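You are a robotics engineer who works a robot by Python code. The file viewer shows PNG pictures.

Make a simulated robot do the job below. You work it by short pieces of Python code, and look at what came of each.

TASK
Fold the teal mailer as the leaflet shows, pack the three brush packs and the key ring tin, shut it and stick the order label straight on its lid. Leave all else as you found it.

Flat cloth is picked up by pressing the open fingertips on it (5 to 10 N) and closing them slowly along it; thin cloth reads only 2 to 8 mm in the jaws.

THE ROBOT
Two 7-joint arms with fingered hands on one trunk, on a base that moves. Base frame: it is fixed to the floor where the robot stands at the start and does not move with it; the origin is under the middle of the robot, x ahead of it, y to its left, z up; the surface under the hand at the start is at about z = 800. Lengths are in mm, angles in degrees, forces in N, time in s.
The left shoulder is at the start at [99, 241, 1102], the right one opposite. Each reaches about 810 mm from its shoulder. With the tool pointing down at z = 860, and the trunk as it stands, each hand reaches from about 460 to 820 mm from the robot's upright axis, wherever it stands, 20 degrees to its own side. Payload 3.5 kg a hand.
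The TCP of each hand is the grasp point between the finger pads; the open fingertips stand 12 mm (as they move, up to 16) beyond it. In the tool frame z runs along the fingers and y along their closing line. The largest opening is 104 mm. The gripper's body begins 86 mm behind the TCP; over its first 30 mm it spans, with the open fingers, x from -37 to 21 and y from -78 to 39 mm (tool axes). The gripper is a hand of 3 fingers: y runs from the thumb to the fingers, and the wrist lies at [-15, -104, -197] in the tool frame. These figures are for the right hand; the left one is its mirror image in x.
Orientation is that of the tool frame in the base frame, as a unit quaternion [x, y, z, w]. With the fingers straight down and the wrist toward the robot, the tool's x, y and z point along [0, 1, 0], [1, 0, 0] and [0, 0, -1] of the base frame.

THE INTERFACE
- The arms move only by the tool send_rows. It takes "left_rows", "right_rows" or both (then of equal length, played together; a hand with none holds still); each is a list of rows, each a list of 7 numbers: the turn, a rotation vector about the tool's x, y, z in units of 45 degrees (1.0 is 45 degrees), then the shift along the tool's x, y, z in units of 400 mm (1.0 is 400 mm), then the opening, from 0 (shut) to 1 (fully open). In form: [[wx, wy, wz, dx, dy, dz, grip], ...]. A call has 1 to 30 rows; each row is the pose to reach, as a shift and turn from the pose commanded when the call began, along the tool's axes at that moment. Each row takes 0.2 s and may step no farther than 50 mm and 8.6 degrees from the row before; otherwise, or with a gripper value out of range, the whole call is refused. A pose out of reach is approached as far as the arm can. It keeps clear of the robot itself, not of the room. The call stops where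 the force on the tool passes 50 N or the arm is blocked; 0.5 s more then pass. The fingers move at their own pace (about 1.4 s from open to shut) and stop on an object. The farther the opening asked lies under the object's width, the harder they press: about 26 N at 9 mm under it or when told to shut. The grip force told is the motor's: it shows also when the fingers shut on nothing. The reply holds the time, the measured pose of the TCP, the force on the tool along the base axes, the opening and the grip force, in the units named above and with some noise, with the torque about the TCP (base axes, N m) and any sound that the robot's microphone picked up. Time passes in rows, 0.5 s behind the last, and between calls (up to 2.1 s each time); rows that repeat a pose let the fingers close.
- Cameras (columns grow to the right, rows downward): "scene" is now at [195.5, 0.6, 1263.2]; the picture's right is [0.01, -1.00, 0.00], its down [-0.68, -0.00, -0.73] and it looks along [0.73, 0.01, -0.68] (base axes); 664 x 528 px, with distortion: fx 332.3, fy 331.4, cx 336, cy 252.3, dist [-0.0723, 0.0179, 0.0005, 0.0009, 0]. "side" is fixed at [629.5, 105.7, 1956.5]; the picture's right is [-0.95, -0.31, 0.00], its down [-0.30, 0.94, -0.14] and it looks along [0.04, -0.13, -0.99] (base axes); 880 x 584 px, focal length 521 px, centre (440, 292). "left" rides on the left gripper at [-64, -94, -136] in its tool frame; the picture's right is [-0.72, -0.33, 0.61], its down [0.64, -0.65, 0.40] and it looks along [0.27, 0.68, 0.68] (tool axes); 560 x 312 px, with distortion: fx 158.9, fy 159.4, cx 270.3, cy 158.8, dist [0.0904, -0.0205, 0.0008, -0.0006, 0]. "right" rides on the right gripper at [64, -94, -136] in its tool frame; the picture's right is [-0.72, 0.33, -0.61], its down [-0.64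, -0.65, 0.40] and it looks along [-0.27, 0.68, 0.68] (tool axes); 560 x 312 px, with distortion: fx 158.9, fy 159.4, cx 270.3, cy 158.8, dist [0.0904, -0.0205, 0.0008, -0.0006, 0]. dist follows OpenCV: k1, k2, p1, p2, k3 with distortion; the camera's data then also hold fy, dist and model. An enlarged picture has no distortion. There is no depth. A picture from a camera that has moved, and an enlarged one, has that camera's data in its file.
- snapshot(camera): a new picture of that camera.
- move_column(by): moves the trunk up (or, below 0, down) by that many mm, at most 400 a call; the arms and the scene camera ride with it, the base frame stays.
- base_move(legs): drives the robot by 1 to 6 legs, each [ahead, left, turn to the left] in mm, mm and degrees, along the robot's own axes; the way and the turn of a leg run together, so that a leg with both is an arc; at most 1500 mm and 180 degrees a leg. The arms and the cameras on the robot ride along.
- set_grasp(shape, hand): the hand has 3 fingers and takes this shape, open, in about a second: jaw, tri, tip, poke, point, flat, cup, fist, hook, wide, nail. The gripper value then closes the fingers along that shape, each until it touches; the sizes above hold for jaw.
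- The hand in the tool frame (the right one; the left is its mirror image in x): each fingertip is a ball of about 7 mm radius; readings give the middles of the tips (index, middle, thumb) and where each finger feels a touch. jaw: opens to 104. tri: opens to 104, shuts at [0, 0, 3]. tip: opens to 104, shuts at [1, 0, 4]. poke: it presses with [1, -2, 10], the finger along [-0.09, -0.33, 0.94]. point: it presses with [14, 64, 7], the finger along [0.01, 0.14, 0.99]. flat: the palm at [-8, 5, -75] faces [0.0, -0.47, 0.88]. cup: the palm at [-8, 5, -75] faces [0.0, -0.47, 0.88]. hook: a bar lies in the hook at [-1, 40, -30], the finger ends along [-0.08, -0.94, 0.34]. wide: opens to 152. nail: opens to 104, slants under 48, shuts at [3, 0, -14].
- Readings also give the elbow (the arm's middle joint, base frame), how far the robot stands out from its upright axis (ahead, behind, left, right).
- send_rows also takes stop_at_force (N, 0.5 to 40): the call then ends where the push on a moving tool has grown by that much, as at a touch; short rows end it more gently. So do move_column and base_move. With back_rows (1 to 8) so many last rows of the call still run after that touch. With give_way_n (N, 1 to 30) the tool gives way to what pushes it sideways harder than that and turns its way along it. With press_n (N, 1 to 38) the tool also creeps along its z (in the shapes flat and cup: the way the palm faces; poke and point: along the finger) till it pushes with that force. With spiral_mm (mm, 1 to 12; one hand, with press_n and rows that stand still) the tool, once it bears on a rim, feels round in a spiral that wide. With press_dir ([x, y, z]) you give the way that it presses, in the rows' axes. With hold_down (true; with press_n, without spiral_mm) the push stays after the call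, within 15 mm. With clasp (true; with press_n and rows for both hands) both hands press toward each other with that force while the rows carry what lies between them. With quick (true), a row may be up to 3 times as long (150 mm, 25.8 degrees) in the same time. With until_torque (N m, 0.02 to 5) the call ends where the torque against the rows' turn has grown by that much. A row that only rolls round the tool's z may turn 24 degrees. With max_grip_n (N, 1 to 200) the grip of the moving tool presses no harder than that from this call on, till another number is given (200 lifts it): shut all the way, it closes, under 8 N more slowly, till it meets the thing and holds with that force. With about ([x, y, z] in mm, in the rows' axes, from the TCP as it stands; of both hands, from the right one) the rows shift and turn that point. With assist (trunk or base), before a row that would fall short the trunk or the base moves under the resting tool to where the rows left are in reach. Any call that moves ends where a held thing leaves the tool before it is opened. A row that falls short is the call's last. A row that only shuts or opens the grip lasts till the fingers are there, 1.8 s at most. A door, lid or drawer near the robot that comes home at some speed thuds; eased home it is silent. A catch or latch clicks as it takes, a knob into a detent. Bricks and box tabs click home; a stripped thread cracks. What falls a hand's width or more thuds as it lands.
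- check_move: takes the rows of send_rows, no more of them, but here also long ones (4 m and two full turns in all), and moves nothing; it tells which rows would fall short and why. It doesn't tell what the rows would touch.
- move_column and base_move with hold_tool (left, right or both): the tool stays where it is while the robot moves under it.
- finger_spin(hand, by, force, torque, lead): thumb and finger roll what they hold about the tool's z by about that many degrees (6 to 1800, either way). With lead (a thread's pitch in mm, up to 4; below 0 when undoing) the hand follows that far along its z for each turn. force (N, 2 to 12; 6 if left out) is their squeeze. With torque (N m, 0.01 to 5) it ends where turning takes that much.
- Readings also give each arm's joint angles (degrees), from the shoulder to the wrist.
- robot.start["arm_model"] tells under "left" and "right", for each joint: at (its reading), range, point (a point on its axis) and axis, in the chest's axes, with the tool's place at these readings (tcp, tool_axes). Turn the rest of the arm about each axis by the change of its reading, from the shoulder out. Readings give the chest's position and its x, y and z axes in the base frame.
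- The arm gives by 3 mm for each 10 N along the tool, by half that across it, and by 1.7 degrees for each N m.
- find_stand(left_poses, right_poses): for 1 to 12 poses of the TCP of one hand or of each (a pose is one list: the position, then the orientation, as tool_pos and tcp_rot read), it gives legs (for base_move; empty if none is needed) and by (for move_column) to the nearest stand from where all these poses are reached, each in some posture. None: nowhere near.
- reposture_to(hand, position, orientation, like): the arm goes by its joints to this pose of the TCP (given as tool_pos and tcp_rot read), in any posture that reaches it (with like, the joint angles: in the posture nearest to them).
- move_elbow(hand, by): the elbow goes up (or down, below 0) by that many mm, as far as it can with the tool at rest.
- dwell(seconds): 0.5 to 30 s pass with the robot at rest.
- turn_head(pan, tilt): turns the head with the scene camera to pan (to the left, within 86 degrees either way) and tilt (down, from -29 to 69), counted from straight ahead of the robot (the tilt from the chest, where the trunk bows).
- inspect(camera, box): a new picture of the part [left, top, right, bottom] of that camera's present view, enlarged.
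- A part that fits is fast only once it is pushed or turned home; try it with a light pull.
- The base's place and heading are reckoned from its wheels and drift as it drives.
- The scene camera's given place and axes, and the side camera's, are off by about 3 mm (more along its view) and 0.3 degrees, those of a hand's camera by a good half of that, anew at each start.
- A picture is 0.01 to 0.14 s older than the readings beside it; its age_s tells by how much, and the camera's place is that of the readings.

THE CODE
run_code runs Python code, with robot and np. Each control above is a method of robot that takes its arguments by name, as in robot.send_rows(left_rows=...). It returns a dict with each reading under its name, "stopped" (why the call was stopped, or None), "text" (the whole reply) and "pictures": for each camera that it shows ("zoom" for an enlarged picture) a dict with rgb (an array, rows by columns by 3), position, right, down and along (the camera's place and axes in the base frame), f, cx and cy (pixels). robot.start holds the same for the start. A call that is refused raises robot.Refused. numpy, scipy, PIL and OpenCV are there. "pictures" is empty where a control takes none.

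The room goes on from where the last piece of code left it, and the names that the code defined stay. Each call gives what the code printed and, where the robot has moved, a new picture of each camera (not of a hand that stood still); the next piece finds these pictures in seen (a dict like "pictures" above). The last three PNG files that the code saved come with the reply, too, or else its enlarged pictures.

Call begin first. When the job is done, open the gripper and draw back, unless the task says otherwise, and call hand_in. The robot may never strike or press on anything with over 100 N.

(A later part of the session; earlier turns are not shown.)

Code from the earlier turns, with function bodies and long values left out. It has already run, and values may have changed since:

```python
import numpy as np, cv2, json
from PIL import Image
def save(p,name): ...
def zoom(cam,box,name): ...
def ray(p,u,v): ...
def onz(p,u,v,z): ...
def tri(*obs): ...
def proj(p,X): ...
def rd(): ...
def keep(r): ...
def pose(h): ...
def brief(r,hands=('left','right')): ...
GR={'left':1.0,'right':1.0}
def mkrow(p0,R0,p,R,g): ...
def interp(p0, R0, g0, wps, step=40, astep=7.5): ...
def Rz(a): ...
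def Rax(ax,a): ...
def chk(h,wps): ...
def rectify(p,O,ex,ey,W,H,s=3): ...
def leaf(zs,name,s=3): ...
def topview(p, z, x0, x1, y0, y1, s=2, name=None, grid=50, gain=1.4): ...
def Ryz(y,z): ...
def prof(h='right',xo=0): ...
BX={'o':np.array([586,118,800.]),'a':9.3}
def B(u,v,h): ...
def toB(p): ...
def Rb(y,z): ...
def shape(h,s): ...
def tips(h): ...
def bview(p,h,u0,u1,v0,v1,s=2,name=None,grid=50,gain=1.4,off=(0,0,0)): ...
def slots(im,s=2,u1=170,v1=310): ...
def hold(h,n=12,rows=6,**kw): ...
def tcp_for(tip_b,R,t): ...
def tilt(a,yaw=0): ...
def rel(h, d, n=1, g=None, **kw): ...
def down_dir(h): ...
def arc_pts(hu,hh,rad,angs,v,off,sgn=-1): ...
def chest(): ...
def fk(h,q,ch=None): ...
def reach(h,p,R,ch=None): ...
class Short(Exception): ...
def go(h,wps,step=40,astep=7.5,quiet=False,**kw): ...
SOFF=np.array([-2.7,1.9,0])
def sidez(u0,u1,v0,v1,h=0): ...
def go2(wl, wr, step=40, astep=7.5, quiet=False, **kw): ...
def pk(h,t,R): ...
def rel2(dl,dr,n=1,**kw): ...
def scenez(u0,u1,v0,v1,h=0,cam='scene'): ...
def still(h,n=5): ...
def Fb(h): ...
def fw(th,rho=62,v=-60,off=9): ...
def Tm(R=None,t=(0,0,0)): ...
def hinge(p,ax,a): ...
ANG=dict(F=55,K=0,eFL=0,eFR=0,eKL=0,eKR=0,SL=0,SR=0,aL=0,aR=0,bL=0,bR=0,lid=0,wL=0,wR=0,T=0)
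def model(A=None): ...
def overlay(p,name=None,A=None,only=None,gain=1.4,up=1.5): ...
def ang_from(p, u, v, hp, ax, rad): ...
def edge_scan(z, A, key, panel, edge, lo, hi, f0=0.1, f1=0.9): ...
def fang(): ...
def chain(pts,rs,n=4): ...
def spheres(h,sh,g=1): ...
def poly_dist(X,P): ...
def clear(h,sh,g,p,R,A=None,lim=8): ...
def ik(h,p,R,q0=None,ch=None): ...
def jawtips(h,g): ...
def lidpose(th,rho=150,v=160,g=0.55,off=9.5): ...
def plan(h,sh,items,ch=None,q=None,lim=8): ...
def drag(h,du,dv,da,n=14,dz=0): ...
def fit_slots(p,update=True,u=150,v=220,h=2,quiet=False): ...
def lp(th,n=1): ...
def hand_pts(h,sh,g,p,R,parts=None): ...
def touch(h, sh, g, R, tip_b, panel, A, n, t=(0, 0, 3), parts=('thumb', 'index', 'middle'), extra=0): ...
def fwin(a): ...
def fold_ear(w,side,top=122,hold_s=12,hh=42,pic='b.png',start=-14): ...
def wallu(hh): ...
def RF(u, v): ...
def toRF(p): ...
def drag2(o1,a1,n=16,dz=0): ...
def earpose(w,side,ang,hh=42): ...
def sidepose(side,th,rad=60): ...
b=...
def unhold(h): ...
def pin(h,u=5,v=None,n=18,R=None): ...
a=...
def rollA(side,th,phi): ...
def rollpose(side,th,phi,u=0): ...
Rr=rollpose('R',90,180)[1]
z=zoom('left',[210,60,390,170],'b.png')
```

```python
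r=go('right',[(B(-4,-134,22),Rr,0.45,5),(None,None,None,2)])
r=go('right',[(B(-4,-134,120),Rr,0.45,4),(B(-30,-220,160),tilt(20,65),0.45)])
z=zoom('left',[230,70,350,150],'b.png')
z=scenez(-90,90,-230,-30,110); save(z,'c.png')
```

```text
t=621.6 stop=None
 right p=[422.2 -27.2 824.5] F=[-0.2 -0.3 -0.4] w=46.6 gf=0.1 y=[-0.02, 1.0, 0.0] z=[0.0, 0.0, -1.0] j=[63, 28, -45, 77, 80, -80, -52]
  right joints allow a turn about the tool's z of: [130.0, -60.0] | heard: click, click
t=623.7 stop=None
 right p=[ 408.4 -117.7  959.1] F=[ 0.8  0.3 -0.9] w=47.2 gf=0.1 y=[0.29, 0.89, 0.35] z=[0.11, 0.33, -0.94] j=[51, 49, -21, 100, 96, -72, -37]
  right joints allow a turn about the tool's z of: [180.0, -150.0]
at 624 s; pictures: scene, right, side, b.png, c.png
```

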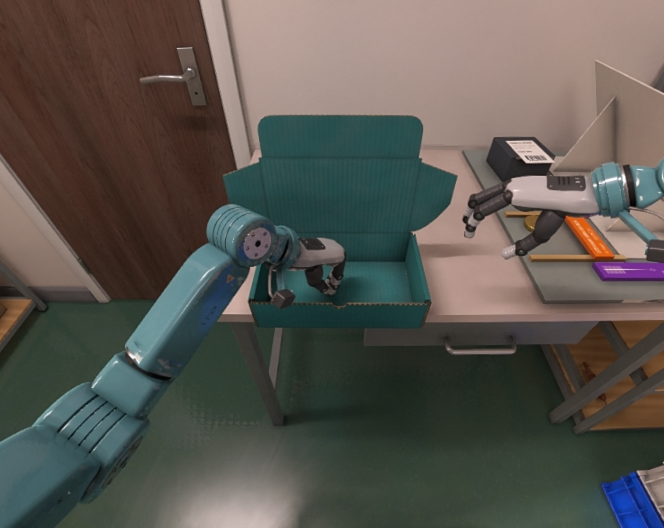

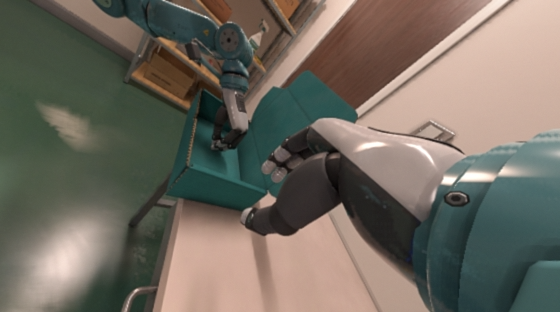

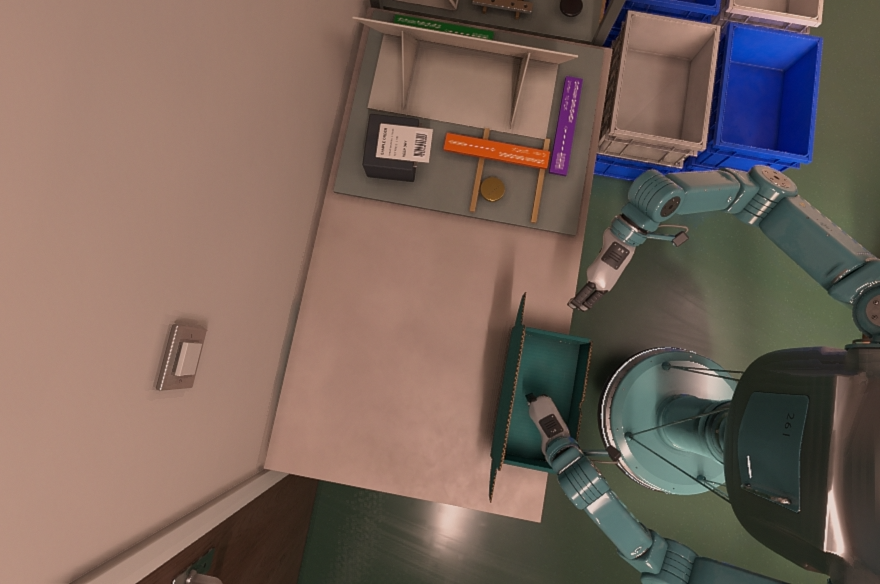

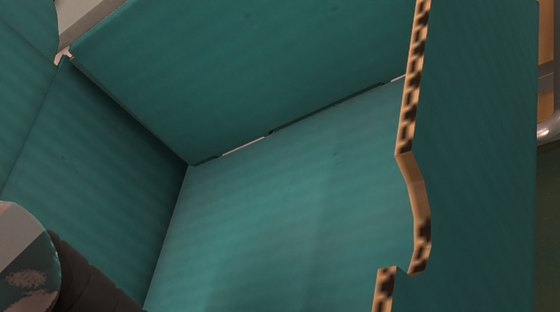

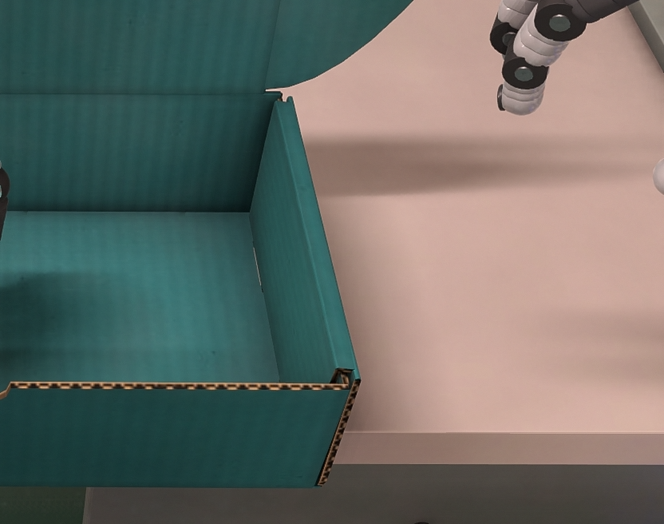

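```python
ANG.update(SR=89,aR=90,bR=91,eFR=90,eKR=90,K=89,lid=-3,F=89)
unhold('left')
RLs=tilt(0,-84); RRs=tilt(0,84)
go2([(B(-12,135,125),RLs,0.4,6),(B(-12,135,52),RLs,0.4,4)],[(B(-12,-135,125),RRs,0.4,6),(B(-12,-135,52),RRs,0.4,4)],quiet=True)
GR['left']=GR['right']=0
r=rel2([0,0,0],[0,0,0],6,max_grip_n=8); print(tips('left'),tips('right'))
o1=B(50,-120,0)
d=o1-BX['o']; print([reach(h,pose(h)[0]+d,pose(h)[1]) for h in ('left','right')])
drag2(o1,7.2,dz=0.5)
GR['left']=GR['right']=0.4
r=rel2([0,0,0],[0,0,0],5,max_grip_n=200); r=rel2([0,0,80],[0,0,80],4)
r=rel2([-90,90,20],[-90,-20,40],4)
z=sidez(-110,110,-200,200,80); overlay(z,'a.png')
```

```text
[[-15.6 123.7  47. ]
 [  0.1 123.9  47.9]
 [-12.9 143.7  48.7]] [[ -19.8 -126.2   49.4]
 [  -1.7 -126.1   48.4]
 [ -16.5 -146.    50.2]]
[np.float64(539.520344740234), np.float64(536.4184681410621)]
t=635.8 stop=None
 left p=[447.4 119.8 852.9] F=[ 0.  -3.4  0.2] w=6.5 gf=7.9 y=[0.22, -0.97, 0.0] z=[0.0, -0.0, -1.0] j=[70, 3, -37, 56, -116, 83, 128]
 right p=[ 478.2 -150.2  853.1] F=[-0.9  3.5  1. ] w=9.0 gf=7.9 y=[-0.02, 1.0, 0.0] z=[-0.0, -0.0, -1.0] j=[71, 33, -40, 56, 86, -90, -72]
  left joints allow a turn about the tool's z of: [20.0, -40.0] | right joints allow a turn about the tool's z of: [210.0, -20.0]
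at 641 s; pictures: scene, right, left, side, a.png
```

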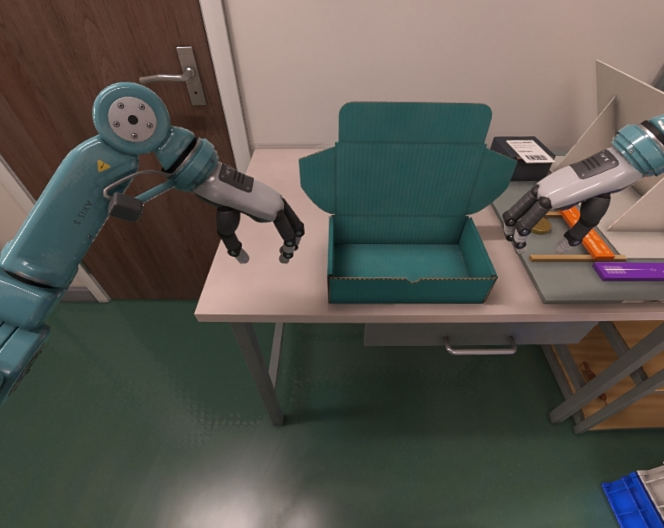

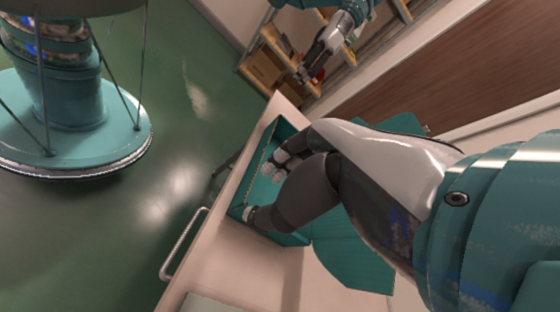

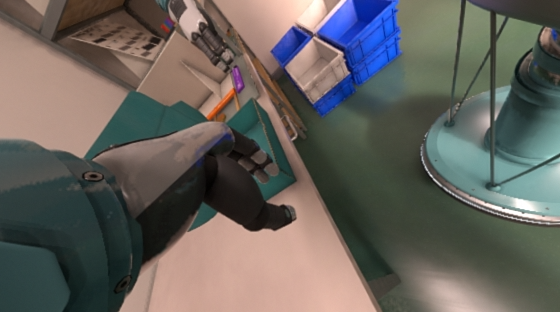

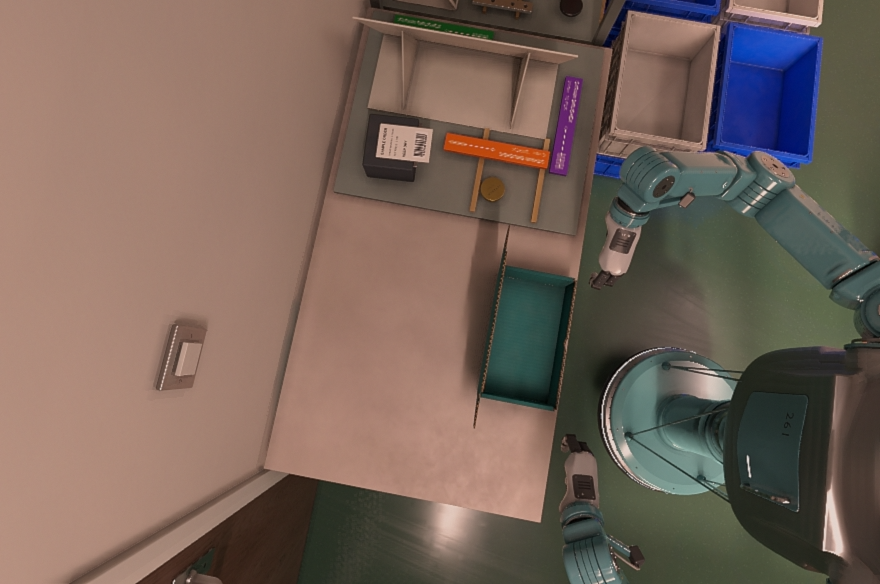

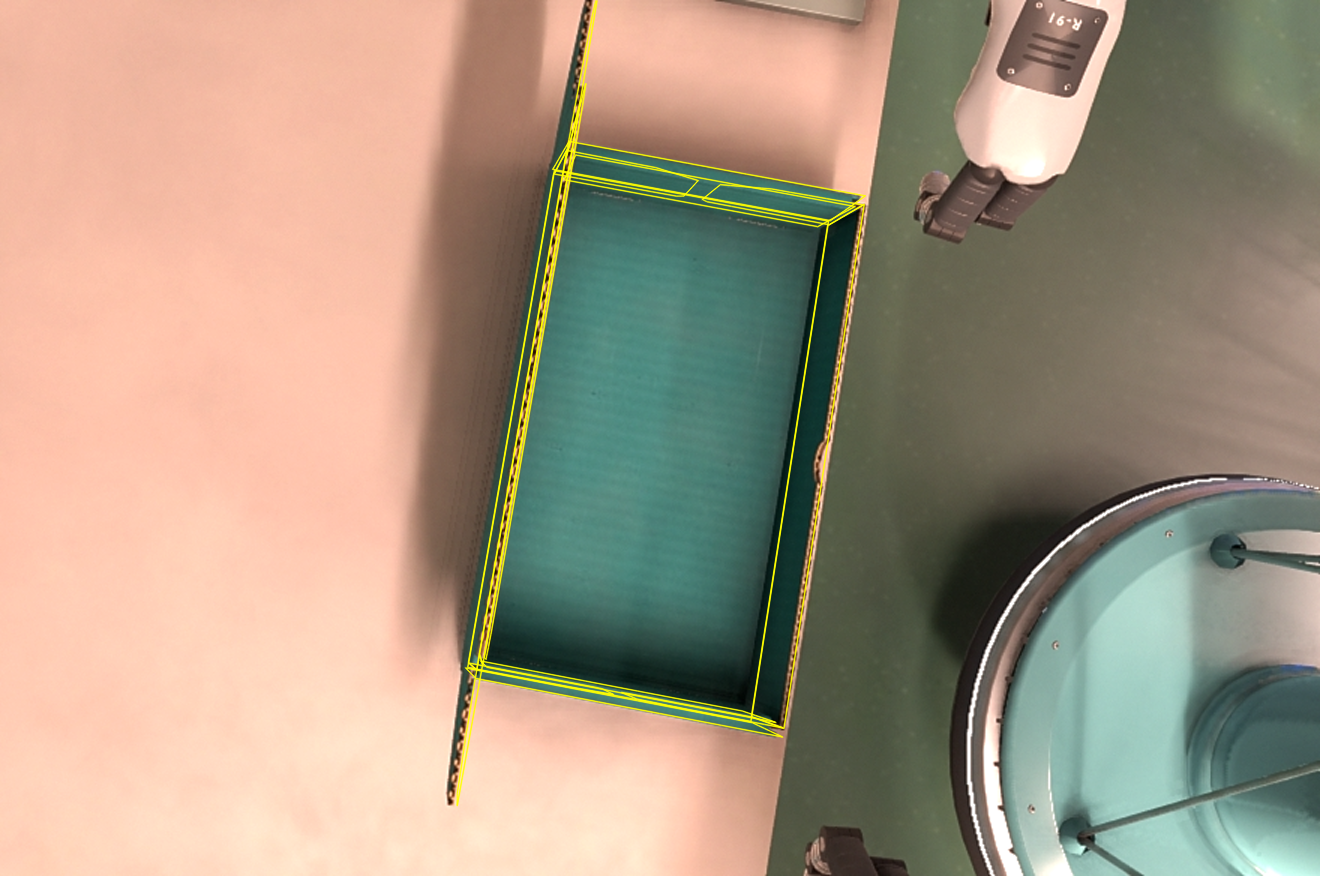

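```python
go2([(B(-130,230,230),tilt(10,-60),0.4)],[(B(-130,-160,250),tilt(15,40),0.6)])
r=keep(robot.base_move(legs=[[30,-290,0]])); print(r['robot x, y, heading'])
r=keep(robot.turn_head(pan=-18,tilt=42))
def tview(p,z,x0,x1,y0,y1,s=3,name=None,gain=1.5):
    # table-frame top view (u ahead, v left), origin TO
    sv=dict(BX); BX['o']=TO.copy(); BX['a']=7.2
    im=bview(p,z,x0,x1,y0,y1,s,name,gain=gain); BX.update(sv); return im
TO=np.array([500.,-300,800])
def T(u,v,h): return TO+Rz(7.2).apply([u,v,h])
def toT(p): return Rz(-7.2).apply(np.array(p,float)-TO)
zd=robot.inspect(camera='side',box=[430,65,600,235])['pictures']['zoom']; zd=dict(zd); zd['position']=zd['position']-SOFF
save(zd,'a.png')
```

```text
t=642.7 stop=None
 left p=[ 316.4  202.6 1026.5] F=[0.2 0.1 0.8] w=41.1 gf=0.1 y=[0.59, -0.79, 0.17] z=[0.1, -0.14, -0.98] j=[58, 11, -9, 118, -120, 114, 173]
 right p=[ 366.7 -188.  1052. ] F=[ 0.2  0.4 -0.2] w=60.5 gf=0.0 y=[0.66, 0.71, 0.26] z=[0.18, 0.19, -0.97] j=[52, 73, -16, 120, 93, -67, -1]
  left joints allow a turn about the tool's z of: [350.0, 0.0] | right joints allow a turn about the tool's z of: [160.0, -180.0]
[-88.8, -249.4, 6.7]
at 646 s; pictures: scene, right, left, side, a.png
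```

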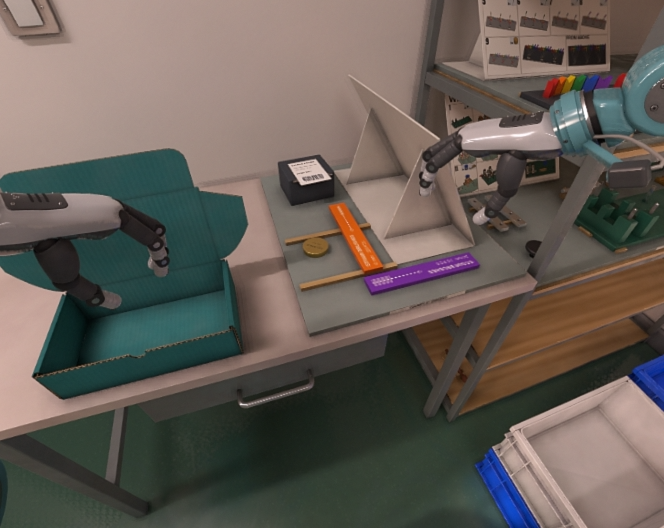

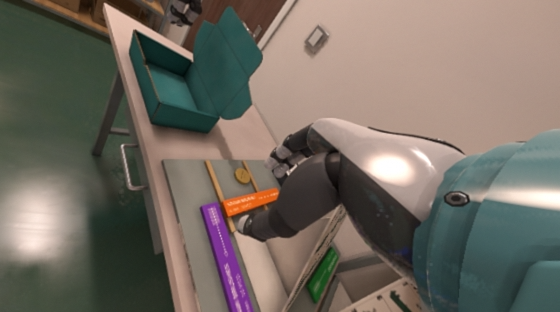

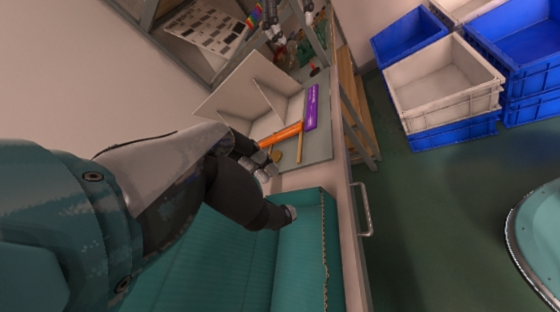

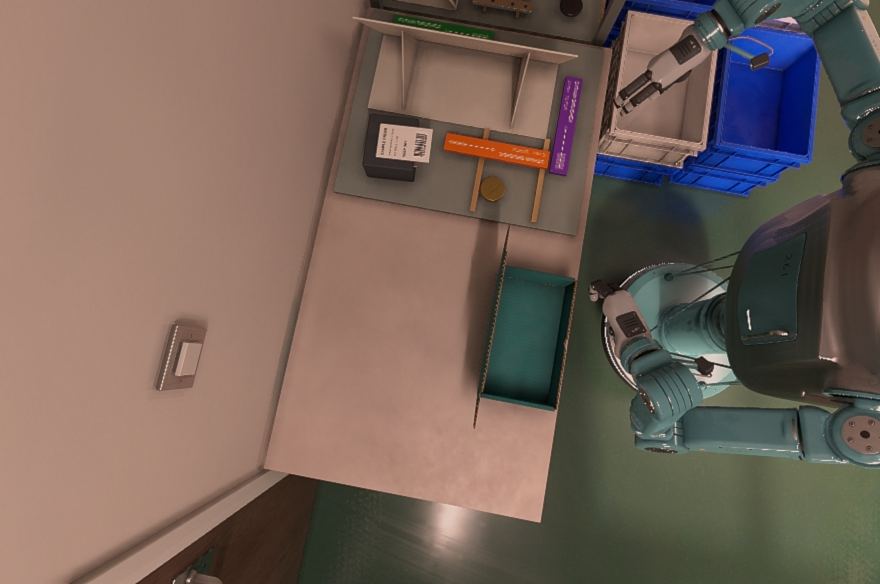

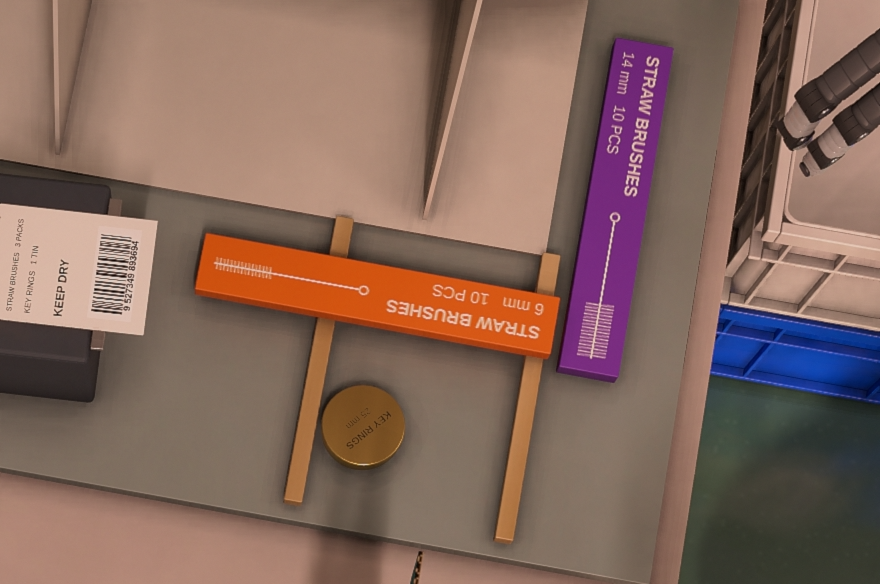

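```python
zs=zoom('scene',[280,190,490,310],'a.png')
zb=zoom('scene',[20,240,260,410],'b.png'); overlay(zb,'b.png',only=['F','SL','SR','K','floor'])
zr=zoom('right',[150,150,300,300],'c.png')
```

```text
at 646 s; pictures: a.png, b.png, c.png
```

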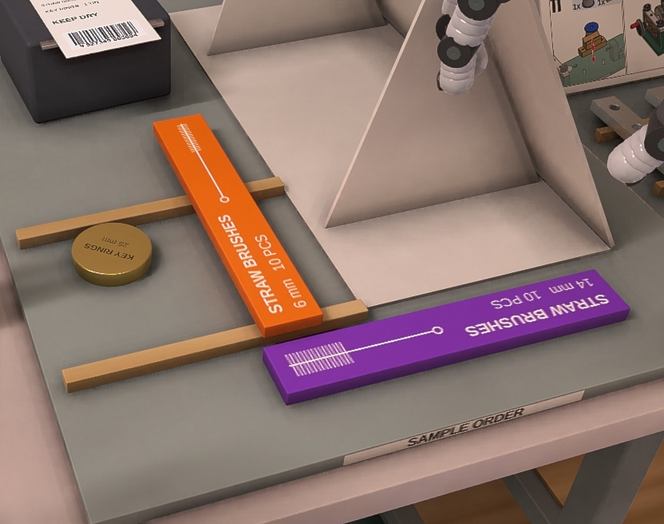

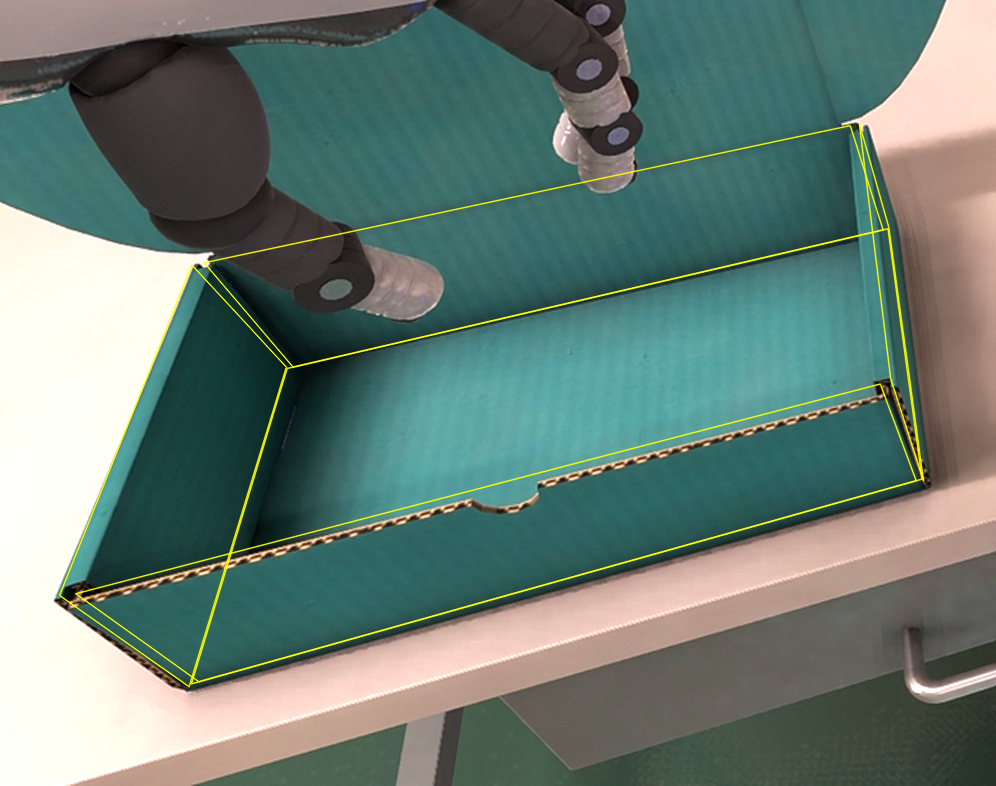

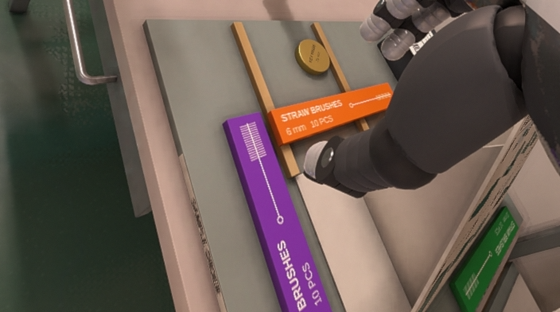

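```python
O={'oFR':((205,234),(201,114)),'oNR':((559,297),(322,316),(280,145)),'oNL':((550,353),(265,328),(271,111)),'oFL':((196,289),(153,122)),
'pRF':((615,38),(594,270)),'pRN':((673,47),(630,309)),'pLN':((616,376),(288,392),(226,122)),'pLF':((557,367),(263,350),(262,112)),'tin':((363,424),(112,247),(315,55)),
'bar1L':((504,539),(65,376)),'bar2L':((293,499),(17,236)),'matNL':((651,583),(90,524),(147,21))}
for k,o in O.items():
    x,e=tri(*[(p,*uv) for p,uv in zip((zd,zs,zr),o)]); x2=tri((zs,*o[1]),(zr,*o[2]))[0] if len(o)>2 else None
    print(k,toT(x),e, None if x2 is None else toT(x2))
```

```text
oFR [ 264.8 -144.6   23.8] [3.9, 3.9] None
oNR [  23.4 -140.8   24.6] [2.0, 3.7, 2.7] [  15.4 -139.9   33.5]
oNL [  24.3 -101.2   27.1] [2.2, 4.2, 2.6] [  18.4 -101.8   34. ]
oFL [ 263.6 -104.    25.8] [3.4, 3.4] None
pRF [  13.5 -342.4   12.2] [4.3, 4.3] None
pRN [ -26.6 -342.7   12. ] [3.8, 3.8] None
pLN [-23.1 -97.7  17. ] [2.2, 3.8, 2.1] [-28.7 -98.2  24.4]
pLF [ 17.3 -97.   17.6] [2.4, 5.3, 4.2] [ 12.4 -97.9  23.8]
tin [137.6 -33.1  20.4] [2.3, 3.8, 2.3] [130.8 -34.7  26.6]
bar1L [33.6 25.1 13.5] [1.9, 1.9] None
bar2L [174.9  24.6  14. ] [1.4, 1.4] None
matNL [-67.6  36.6   7.3] [0.3, 2.6, 2.5] [-68.1  36.3   8. ]
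at 646 s; pictures: none, as the robot has not moved
```

```python
def Rt(tl=0,yaw=0):
    a=np.radians(tl); return Rz(7.2+yaw)*Ryz([np.cos(a),0,np.sin(a)],[np.sin(a),0,-np.cos(a)])
print(toT(pose('right')[0]))
W=[(T(-80,-200,140),Rt(5,10),0.6),(T(-10,-220,65),Rt(0,0),0.6)]
r=chk('right',W+[(T(-10,-220,20),Rt(0,0)),(B(15,0,130),Rt(0,0)),(B(15,0,15),Rt(0,0))])
go('right',W)
zr=zoom('right',[100,20,400,300],'c.png')
tview(zr,22,-70,60,-360,-70,4,'a.png')
zs=zoom('scene',[340,220,500,320],'d.png'); tview(zs,22,-70,60,-360,-70,4,'b.png')
Image.fromarray(np.vstack([np.array(Image.open('a.png')),np.array(Image.open('b.png'))])).save('a.png')
import os; os.remove('b.png'); os.remove('d.png')
```

```text
[ -94.2 -166.1  249.7]
right hand would fall short: row 4, 5 (row 4: the arm would meet the other arm; short by 135.0 mm and 0.0 degrees; the last pose is in reach with the trunk moved by -200.0 mm; with assist the robot looks for a place from which the rows are in reach)
right fingertips at the last pose, as now bent (base frame): [[527.0, 2.0, 811.0], [529.0, -15.0, 811.0], [451.0, -14.0, 812.0]]
t=648.3 stop=None
 right p=[ 516.9 -521.9  864.8] F=[-0.3  0.2  0.3] w=60.5 gf=0.1 y=[0.99, 0.12, -0.0] z=[-0.0, 0.0, -1.0] j=[49, 55, -34, 105, 47, -74, 32]
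  right joints allow a turn about the tool's z of: [160.0, -120.0]
at 648 s; pictures: scene, right, side, c.png, a.png
```

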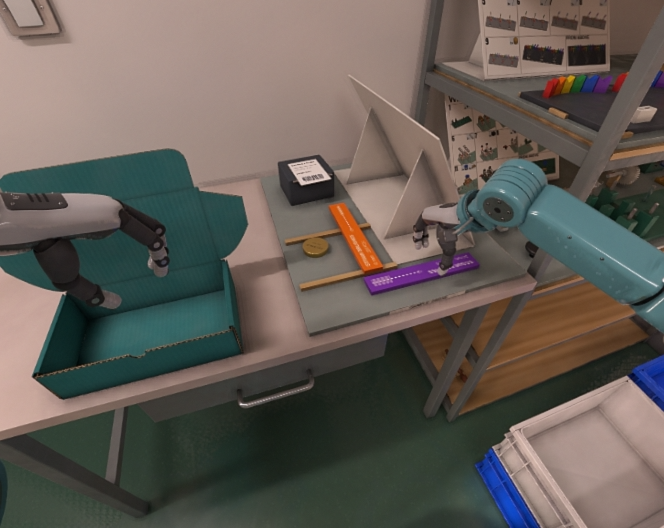

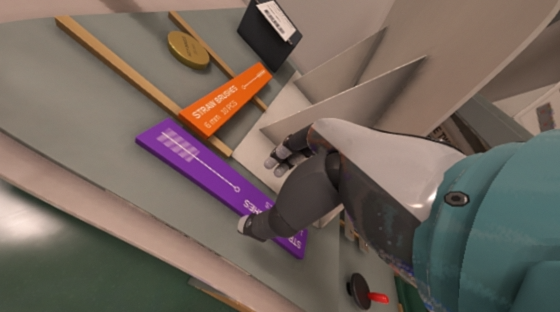

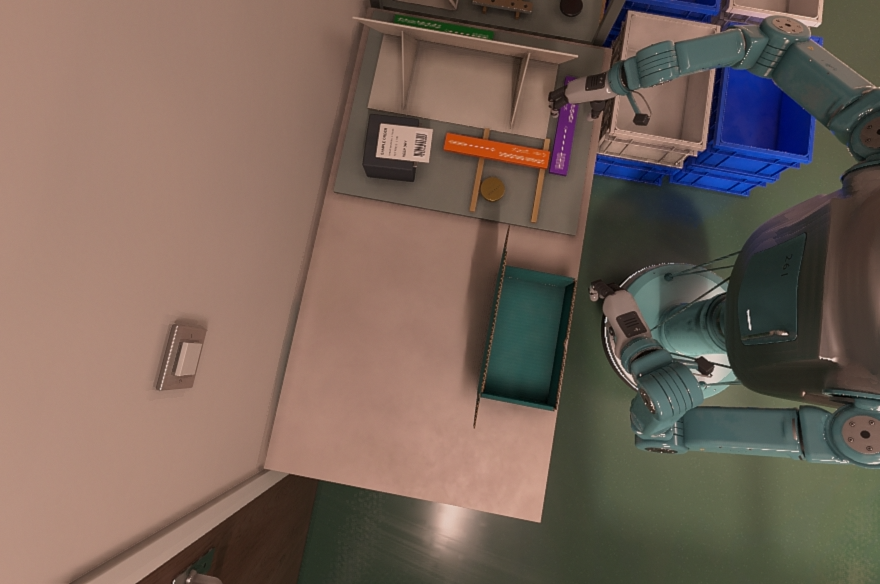

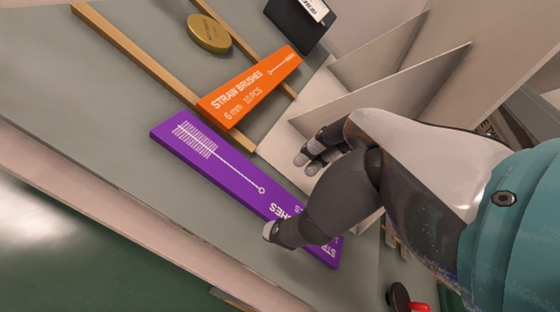

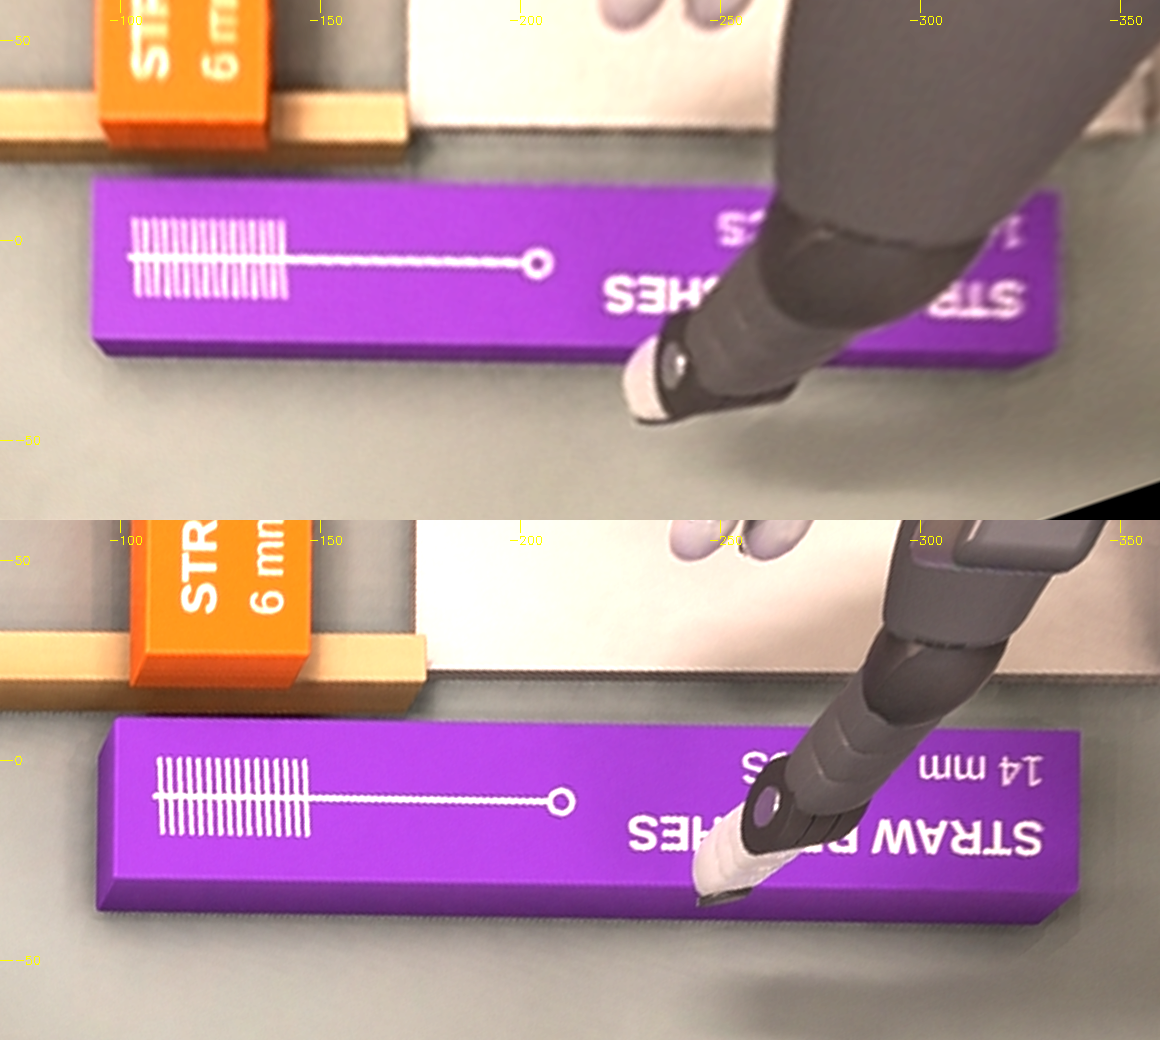

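```python
print(toRF(pose('left')[0]))
pk_=RF(450,400,0)+[0,0,230]
go('left',[(RF(440,250,)+[0,0,225],Rt(10,-66),None),(pk_,Rt(10,-66),None)])
r=keep(robot.reposture_to(hand='left',position=[float(x) for x in RF(450,400)+[0,0,230]],orientation=[float(x) for x in Rt(15,-20).as_quat()],like=[55,45,-40,110,45,-80,30])); brief(r,('left',))
Rg=Rt(0,-0.8)
go('right',[(T(-8.5,-215,45),Rg,0.53,3)],quiet=True)
r=go('right',[(T(-8.5,-215,21),Rg,0.53,6)],stop_at_force=2); print(toT(pose('right')[0]))
z=zoom('right',[190,100,370,290],'c.png')
```

```text
[485.4 106.9 228.3]
Traceback (most recent call last):
  File "code79", line 3, in <module>
    pk_=RF(450,400,0)+[0,0,230]
        ~~^^^^^^^^^^^
TypeError: RF() takes 2 positional arguments but 3 were given
at 648 s; pictures: none, as the robot has not moved
```

```python
pk_=RF(450,400)+[0,0,230]
go('left',[(RF(470,250)+[0,0,225],Rt(10,-66),None),(pk_,Rt(10,-66),None)])
r=keep(robot.reposture_to(hand='left',position=[float(x) for x in RF(450,620)+[0,0,260]],orientation=[float(x) for x in Rt(15,-10).as_quat()],like=[55,55,-40,100,45,-70,20])) if False else r
Rg=Rt(0,-0.8)
go('right',[(T(-8.5,-215,45),Rg,0.53,3)],quiet=True)
r=go('right',[(T(-8.5,-215,21),Rg,0.53,6)],stop_at_force=2); print(toT(pose('right')[0]))
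z=zoom('right',[190,100,370,290],'c.png')
```

```text
t=650.4 stop=None
 left p=[ 311.   201.5 1028.7] F=[-0.1  0.1  0. ] w=41.1 gf=0.0 y=[0.51, -0.84, 0.18] z=[0.09, -0.15, -0.98] j=[42, 66, 4, 94, -71, 98, 134]
  left joints allow a turn about the tool's z of: [50.0, -30.0]
t=653.0 stop=None
 right p=[ 519.4 -513.7  824. ] F=[-0.4 -0.3  1.6] w=55.5 gf=0.1 y=[0.99, 0.11, 0.0] z=[0.0, 0.0, -1.0] j=[46, 53, -36, 103, 42, -69, 34]
  right joints allow a turn about the tool's z of: [70.0, -110.0]
[  -7.5 -214.4   24. ]
at 653 s; pictures: scene, right, left, side, c.png
```

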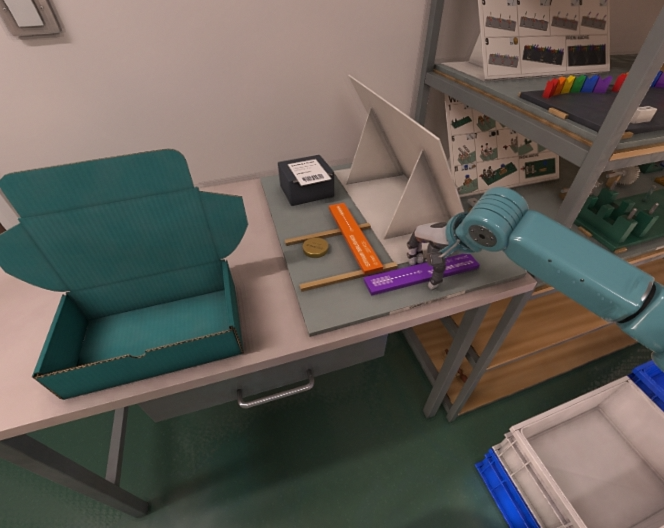

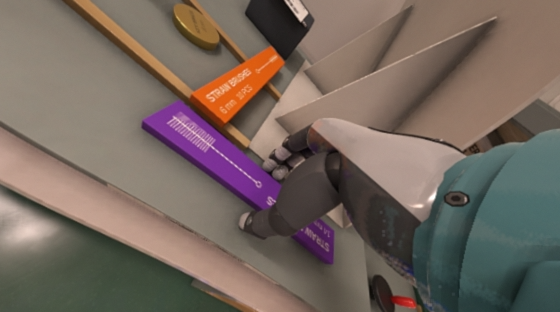

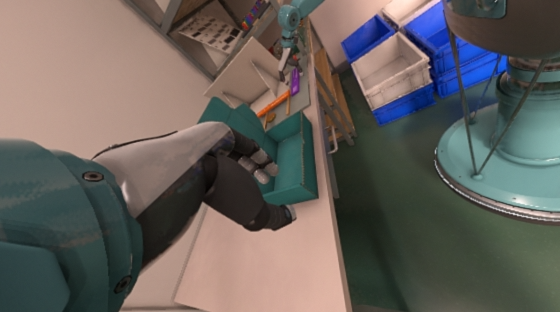

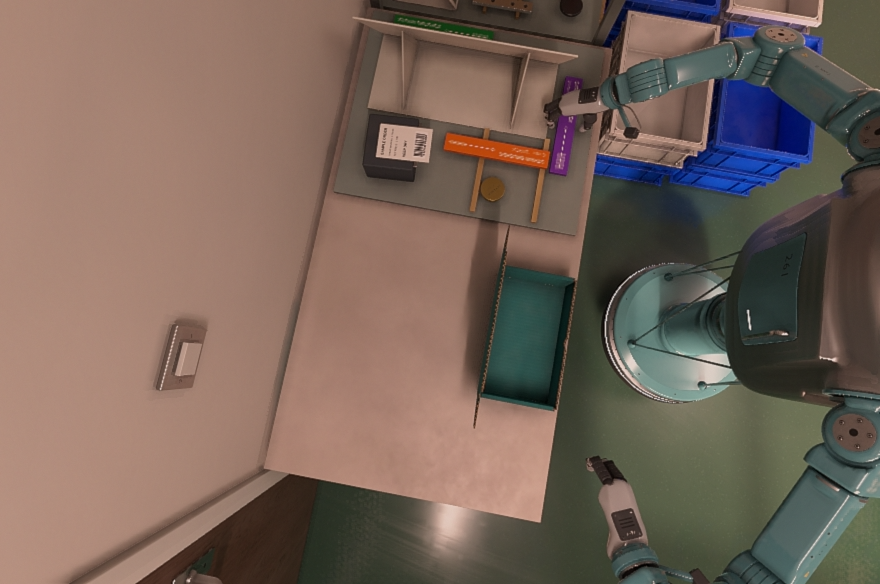

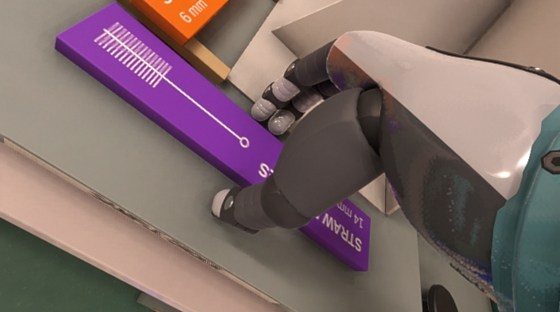

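```python
go('right',[(T(-12,-215,23),Rg,0.46,3),(T(-12,-215,19.5),Rg,0.46,3),(None,None,None,2)]); print(toT(pose('right')[0]))
r=rel('right',[0,0,0],6,g=0.2,max_grip_n=14); brief(r,('right',)); print(r.get('right_touch'))
r=rel('right',[-3,0,30],5); brief(r,('right',))
z=zoom('right',[110,70,390,300],'c.png')
```

```text
t=654.9 stop=None
 right p=[ 514.4 -513.4  823. ] F=[-1.2 -2.  10.1] w=48.0 gf=0.0 y=[0.99, 0.11, 0.0] z=[0.0, -0.0, -1.0] j=[45, 53, -36, 104, 41, -69, 35]
  right joints allow a turn about the tool's z of: [70.0, -120.0]
[ -12.5 -213.5   23. ]
t=656.3 stop=None
 right p=[ 516.1 -512.5  823. ] F=[ 0.2 -0.1  9.8] w=34.0 gf=13.7 y=[0.99, 0.11, 0.0] z=[0.0, -0.0, -1.0] j=[45, 53, -36, 103, 41, -70, 34]
  right joints allow a turn about the tool's z of: [70.0, -120.0]
[[6.8, 20.3, 7.5], [-11.6, 19.6, 5.7], [0.6, -23.8, 4.5]]
t=658.0 stop=None
 right p=[ 511.5 -514.   848.5] F=[-0.1  1.2 -1.1] w=33.8 gf=13.3 y=[0.99, 0.11, -0.01] z=[-0.01, -0.01, -1.0] j=[47, 54, -34, 106, 44, -74, 35]
  right joints allow a turn about the tool's z of: [160.0, -120.0]
at 658 s; pictures: scene, right, side, c.png
```

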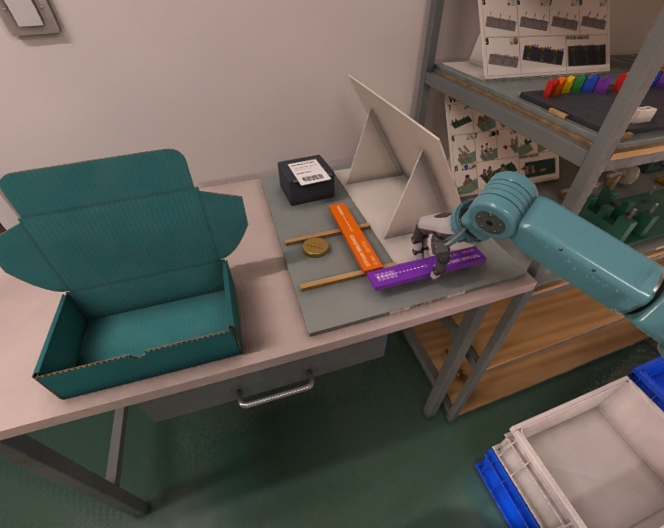

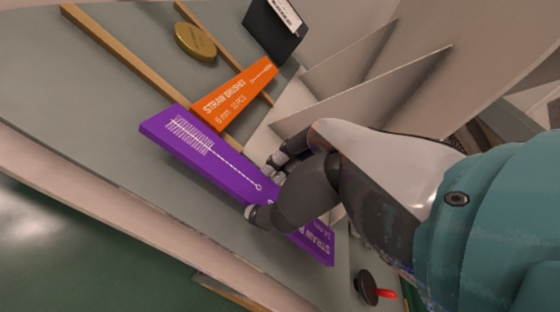

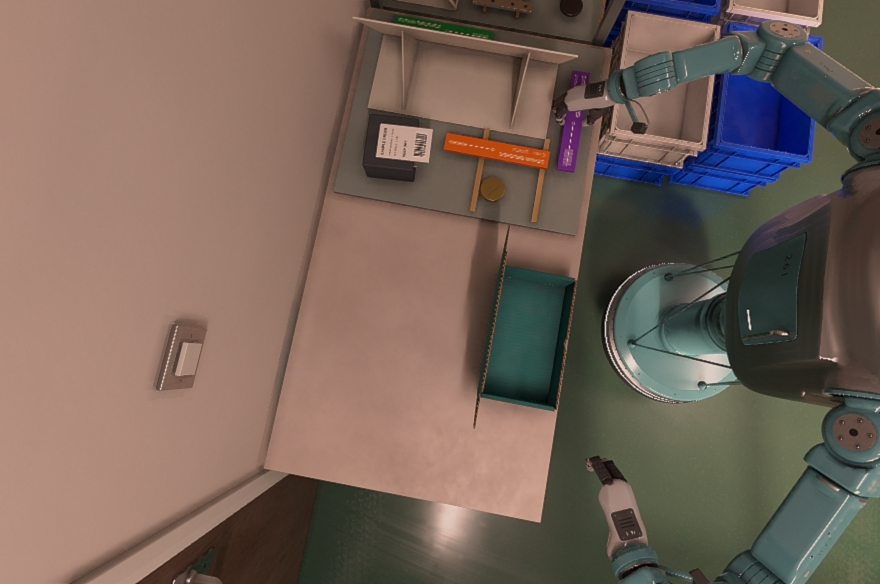

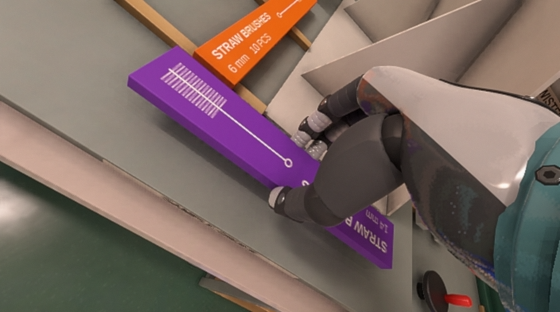

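```python
go('right',[(T(-40,-200,100),Rg,None),(T(-50,-60,125),Rg,None),(B(10,0,120),tilt(0,0),None)],step=25)
zr=zoom('right',[90,20,420,305],'c.png')
hz=toB(pose('right')[0])[2]
a=bview(zr,hz+2,-90,100,-160,160,3.5); b=bview(zr,75,-90,100,-160,160,3.5)
Image.fromarray(np.vstack([a,b])).save('a.png')
z=sidez(-110,110,-170,170,120); save(z,'b.png'); print(toB(pose('right')[0]))
```

```text
t=663.3 stop=None
 right p=[484.4 -15.  922.3] F=[ 0.5 -1.1  0.4] w=33.5 gf=14.0 y=[0.99, 0.13, 0.0] z=[0.0, 0.0, -1.0] j=[99, -24, -88, 43, 52, -76, 70]
  right hand out of reach, approached as far as the arm can: row 24 (row 24: joint 2 at its end (1 is at the shoulder); short by 4.0 mm and 0.0 degrees) | right joints allow a turn about the tool's z of: [0.0, -70.0]
Traceback (most recent call last):
  File "code82", line 2, in <module>
    go('right',[(T(-40,-200,100),Rg,None),(T(-50,-60,125),Rg,None),(B(10,0,120),tilt(0,0),None)],step=25)
    ~~^^^^^^^^^^^^^^^^^^^^^^^^^^^^^^^^^^^^^^^^^^^^^^^^^^^^^^^^^^^^^^^^^^^^^^^^^^^^^^^^^^^^^^^^^^^^^^^^^^^
  File "code23", line 33, in go
    brief(r,(h,)); raise Short(str(r['stopped']))
                   ^^^^^^^^^^^^^^^^^^^^^^^^^^^^^^
Short: None
at 663 s; pictures: scene, right, side
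```

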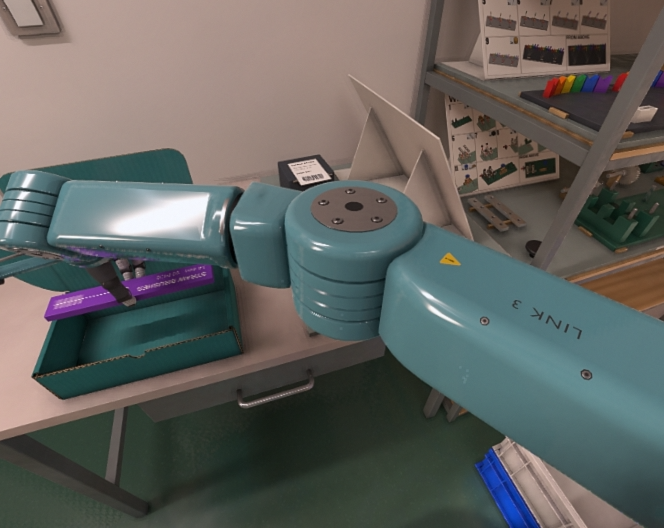

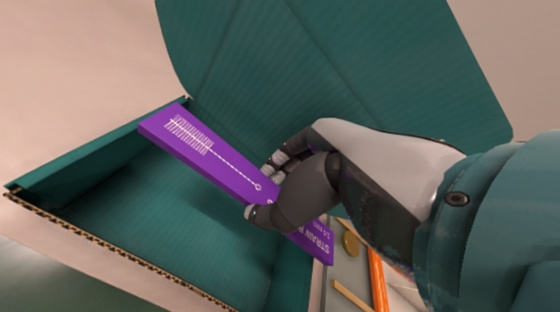

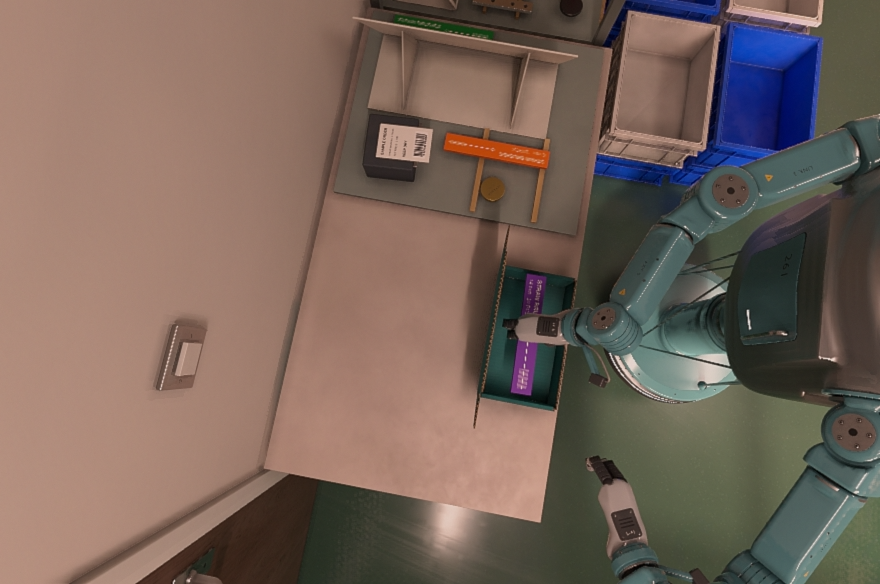

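```python
r=keep(robot.base_move(legs=[[10,130,0]],hold_tool='right')); brief(r); print(r['robot x, y, heading'])
r=keep(robot.turn_head(pan=5,tilt=45))
go('right',[(B(10,0,105),tilt(0,0),None)],step=15)
zr=zoom('right',[0,20,420,305],'c.png')
hz=toB(pose('right')[0])[2]
a=bview(zr,hz+2,-90,100,-160,160,3.5); b=bview(zr,75,-90,100,-160,160,3.5)
Image.fromarray(np.vstack([a,b])).save('a.png')
z=sidez(-110,110,-170,170,120); overlay(z,'b.png',only=['F','SL','SR','IL','IR']); print(toB(pose('right')[0]))
```

```text
t=666.9 stop=None
 left p=[ 304.8  336.1 1029. ] F=[-0.2 -0.2  0.8] w=41.1 gf=0.0 y=[0.51, -0.84, 0.17] z=[0.09, -0.15, -0.98] j=[43, 66, 4, 94, -71, 98, 134]
 right p=[484.8  -9.9 921.5] F=[ 0.   0.1 -0.1] w=33.6 gf=14.3 y=[0.99, 0.13, 0.0] z=[0.0, 0.0, -1.0] j=[99, 6, -90, 84, 52, -81, 80]
[-92.3, -114.6, 6.4]
t=669.0 stop=None
 right p=[484.1  -9.7 904.7] F=[-0.4 -0.5  0.4] w=33.1 gf=13.9 y=[0.99, 0.13, 0.0] z=[0.0, 0.0, -1.0] j=[98, 6, -91, 84, 50, -80, 80]
  right joints allow a turn about the tool's z of: [60.0, -110.0]
[  9.3  -0.1 104.7]
at 669 s; pictures: scene, right, left, side, c.png, a.png, b.png
```

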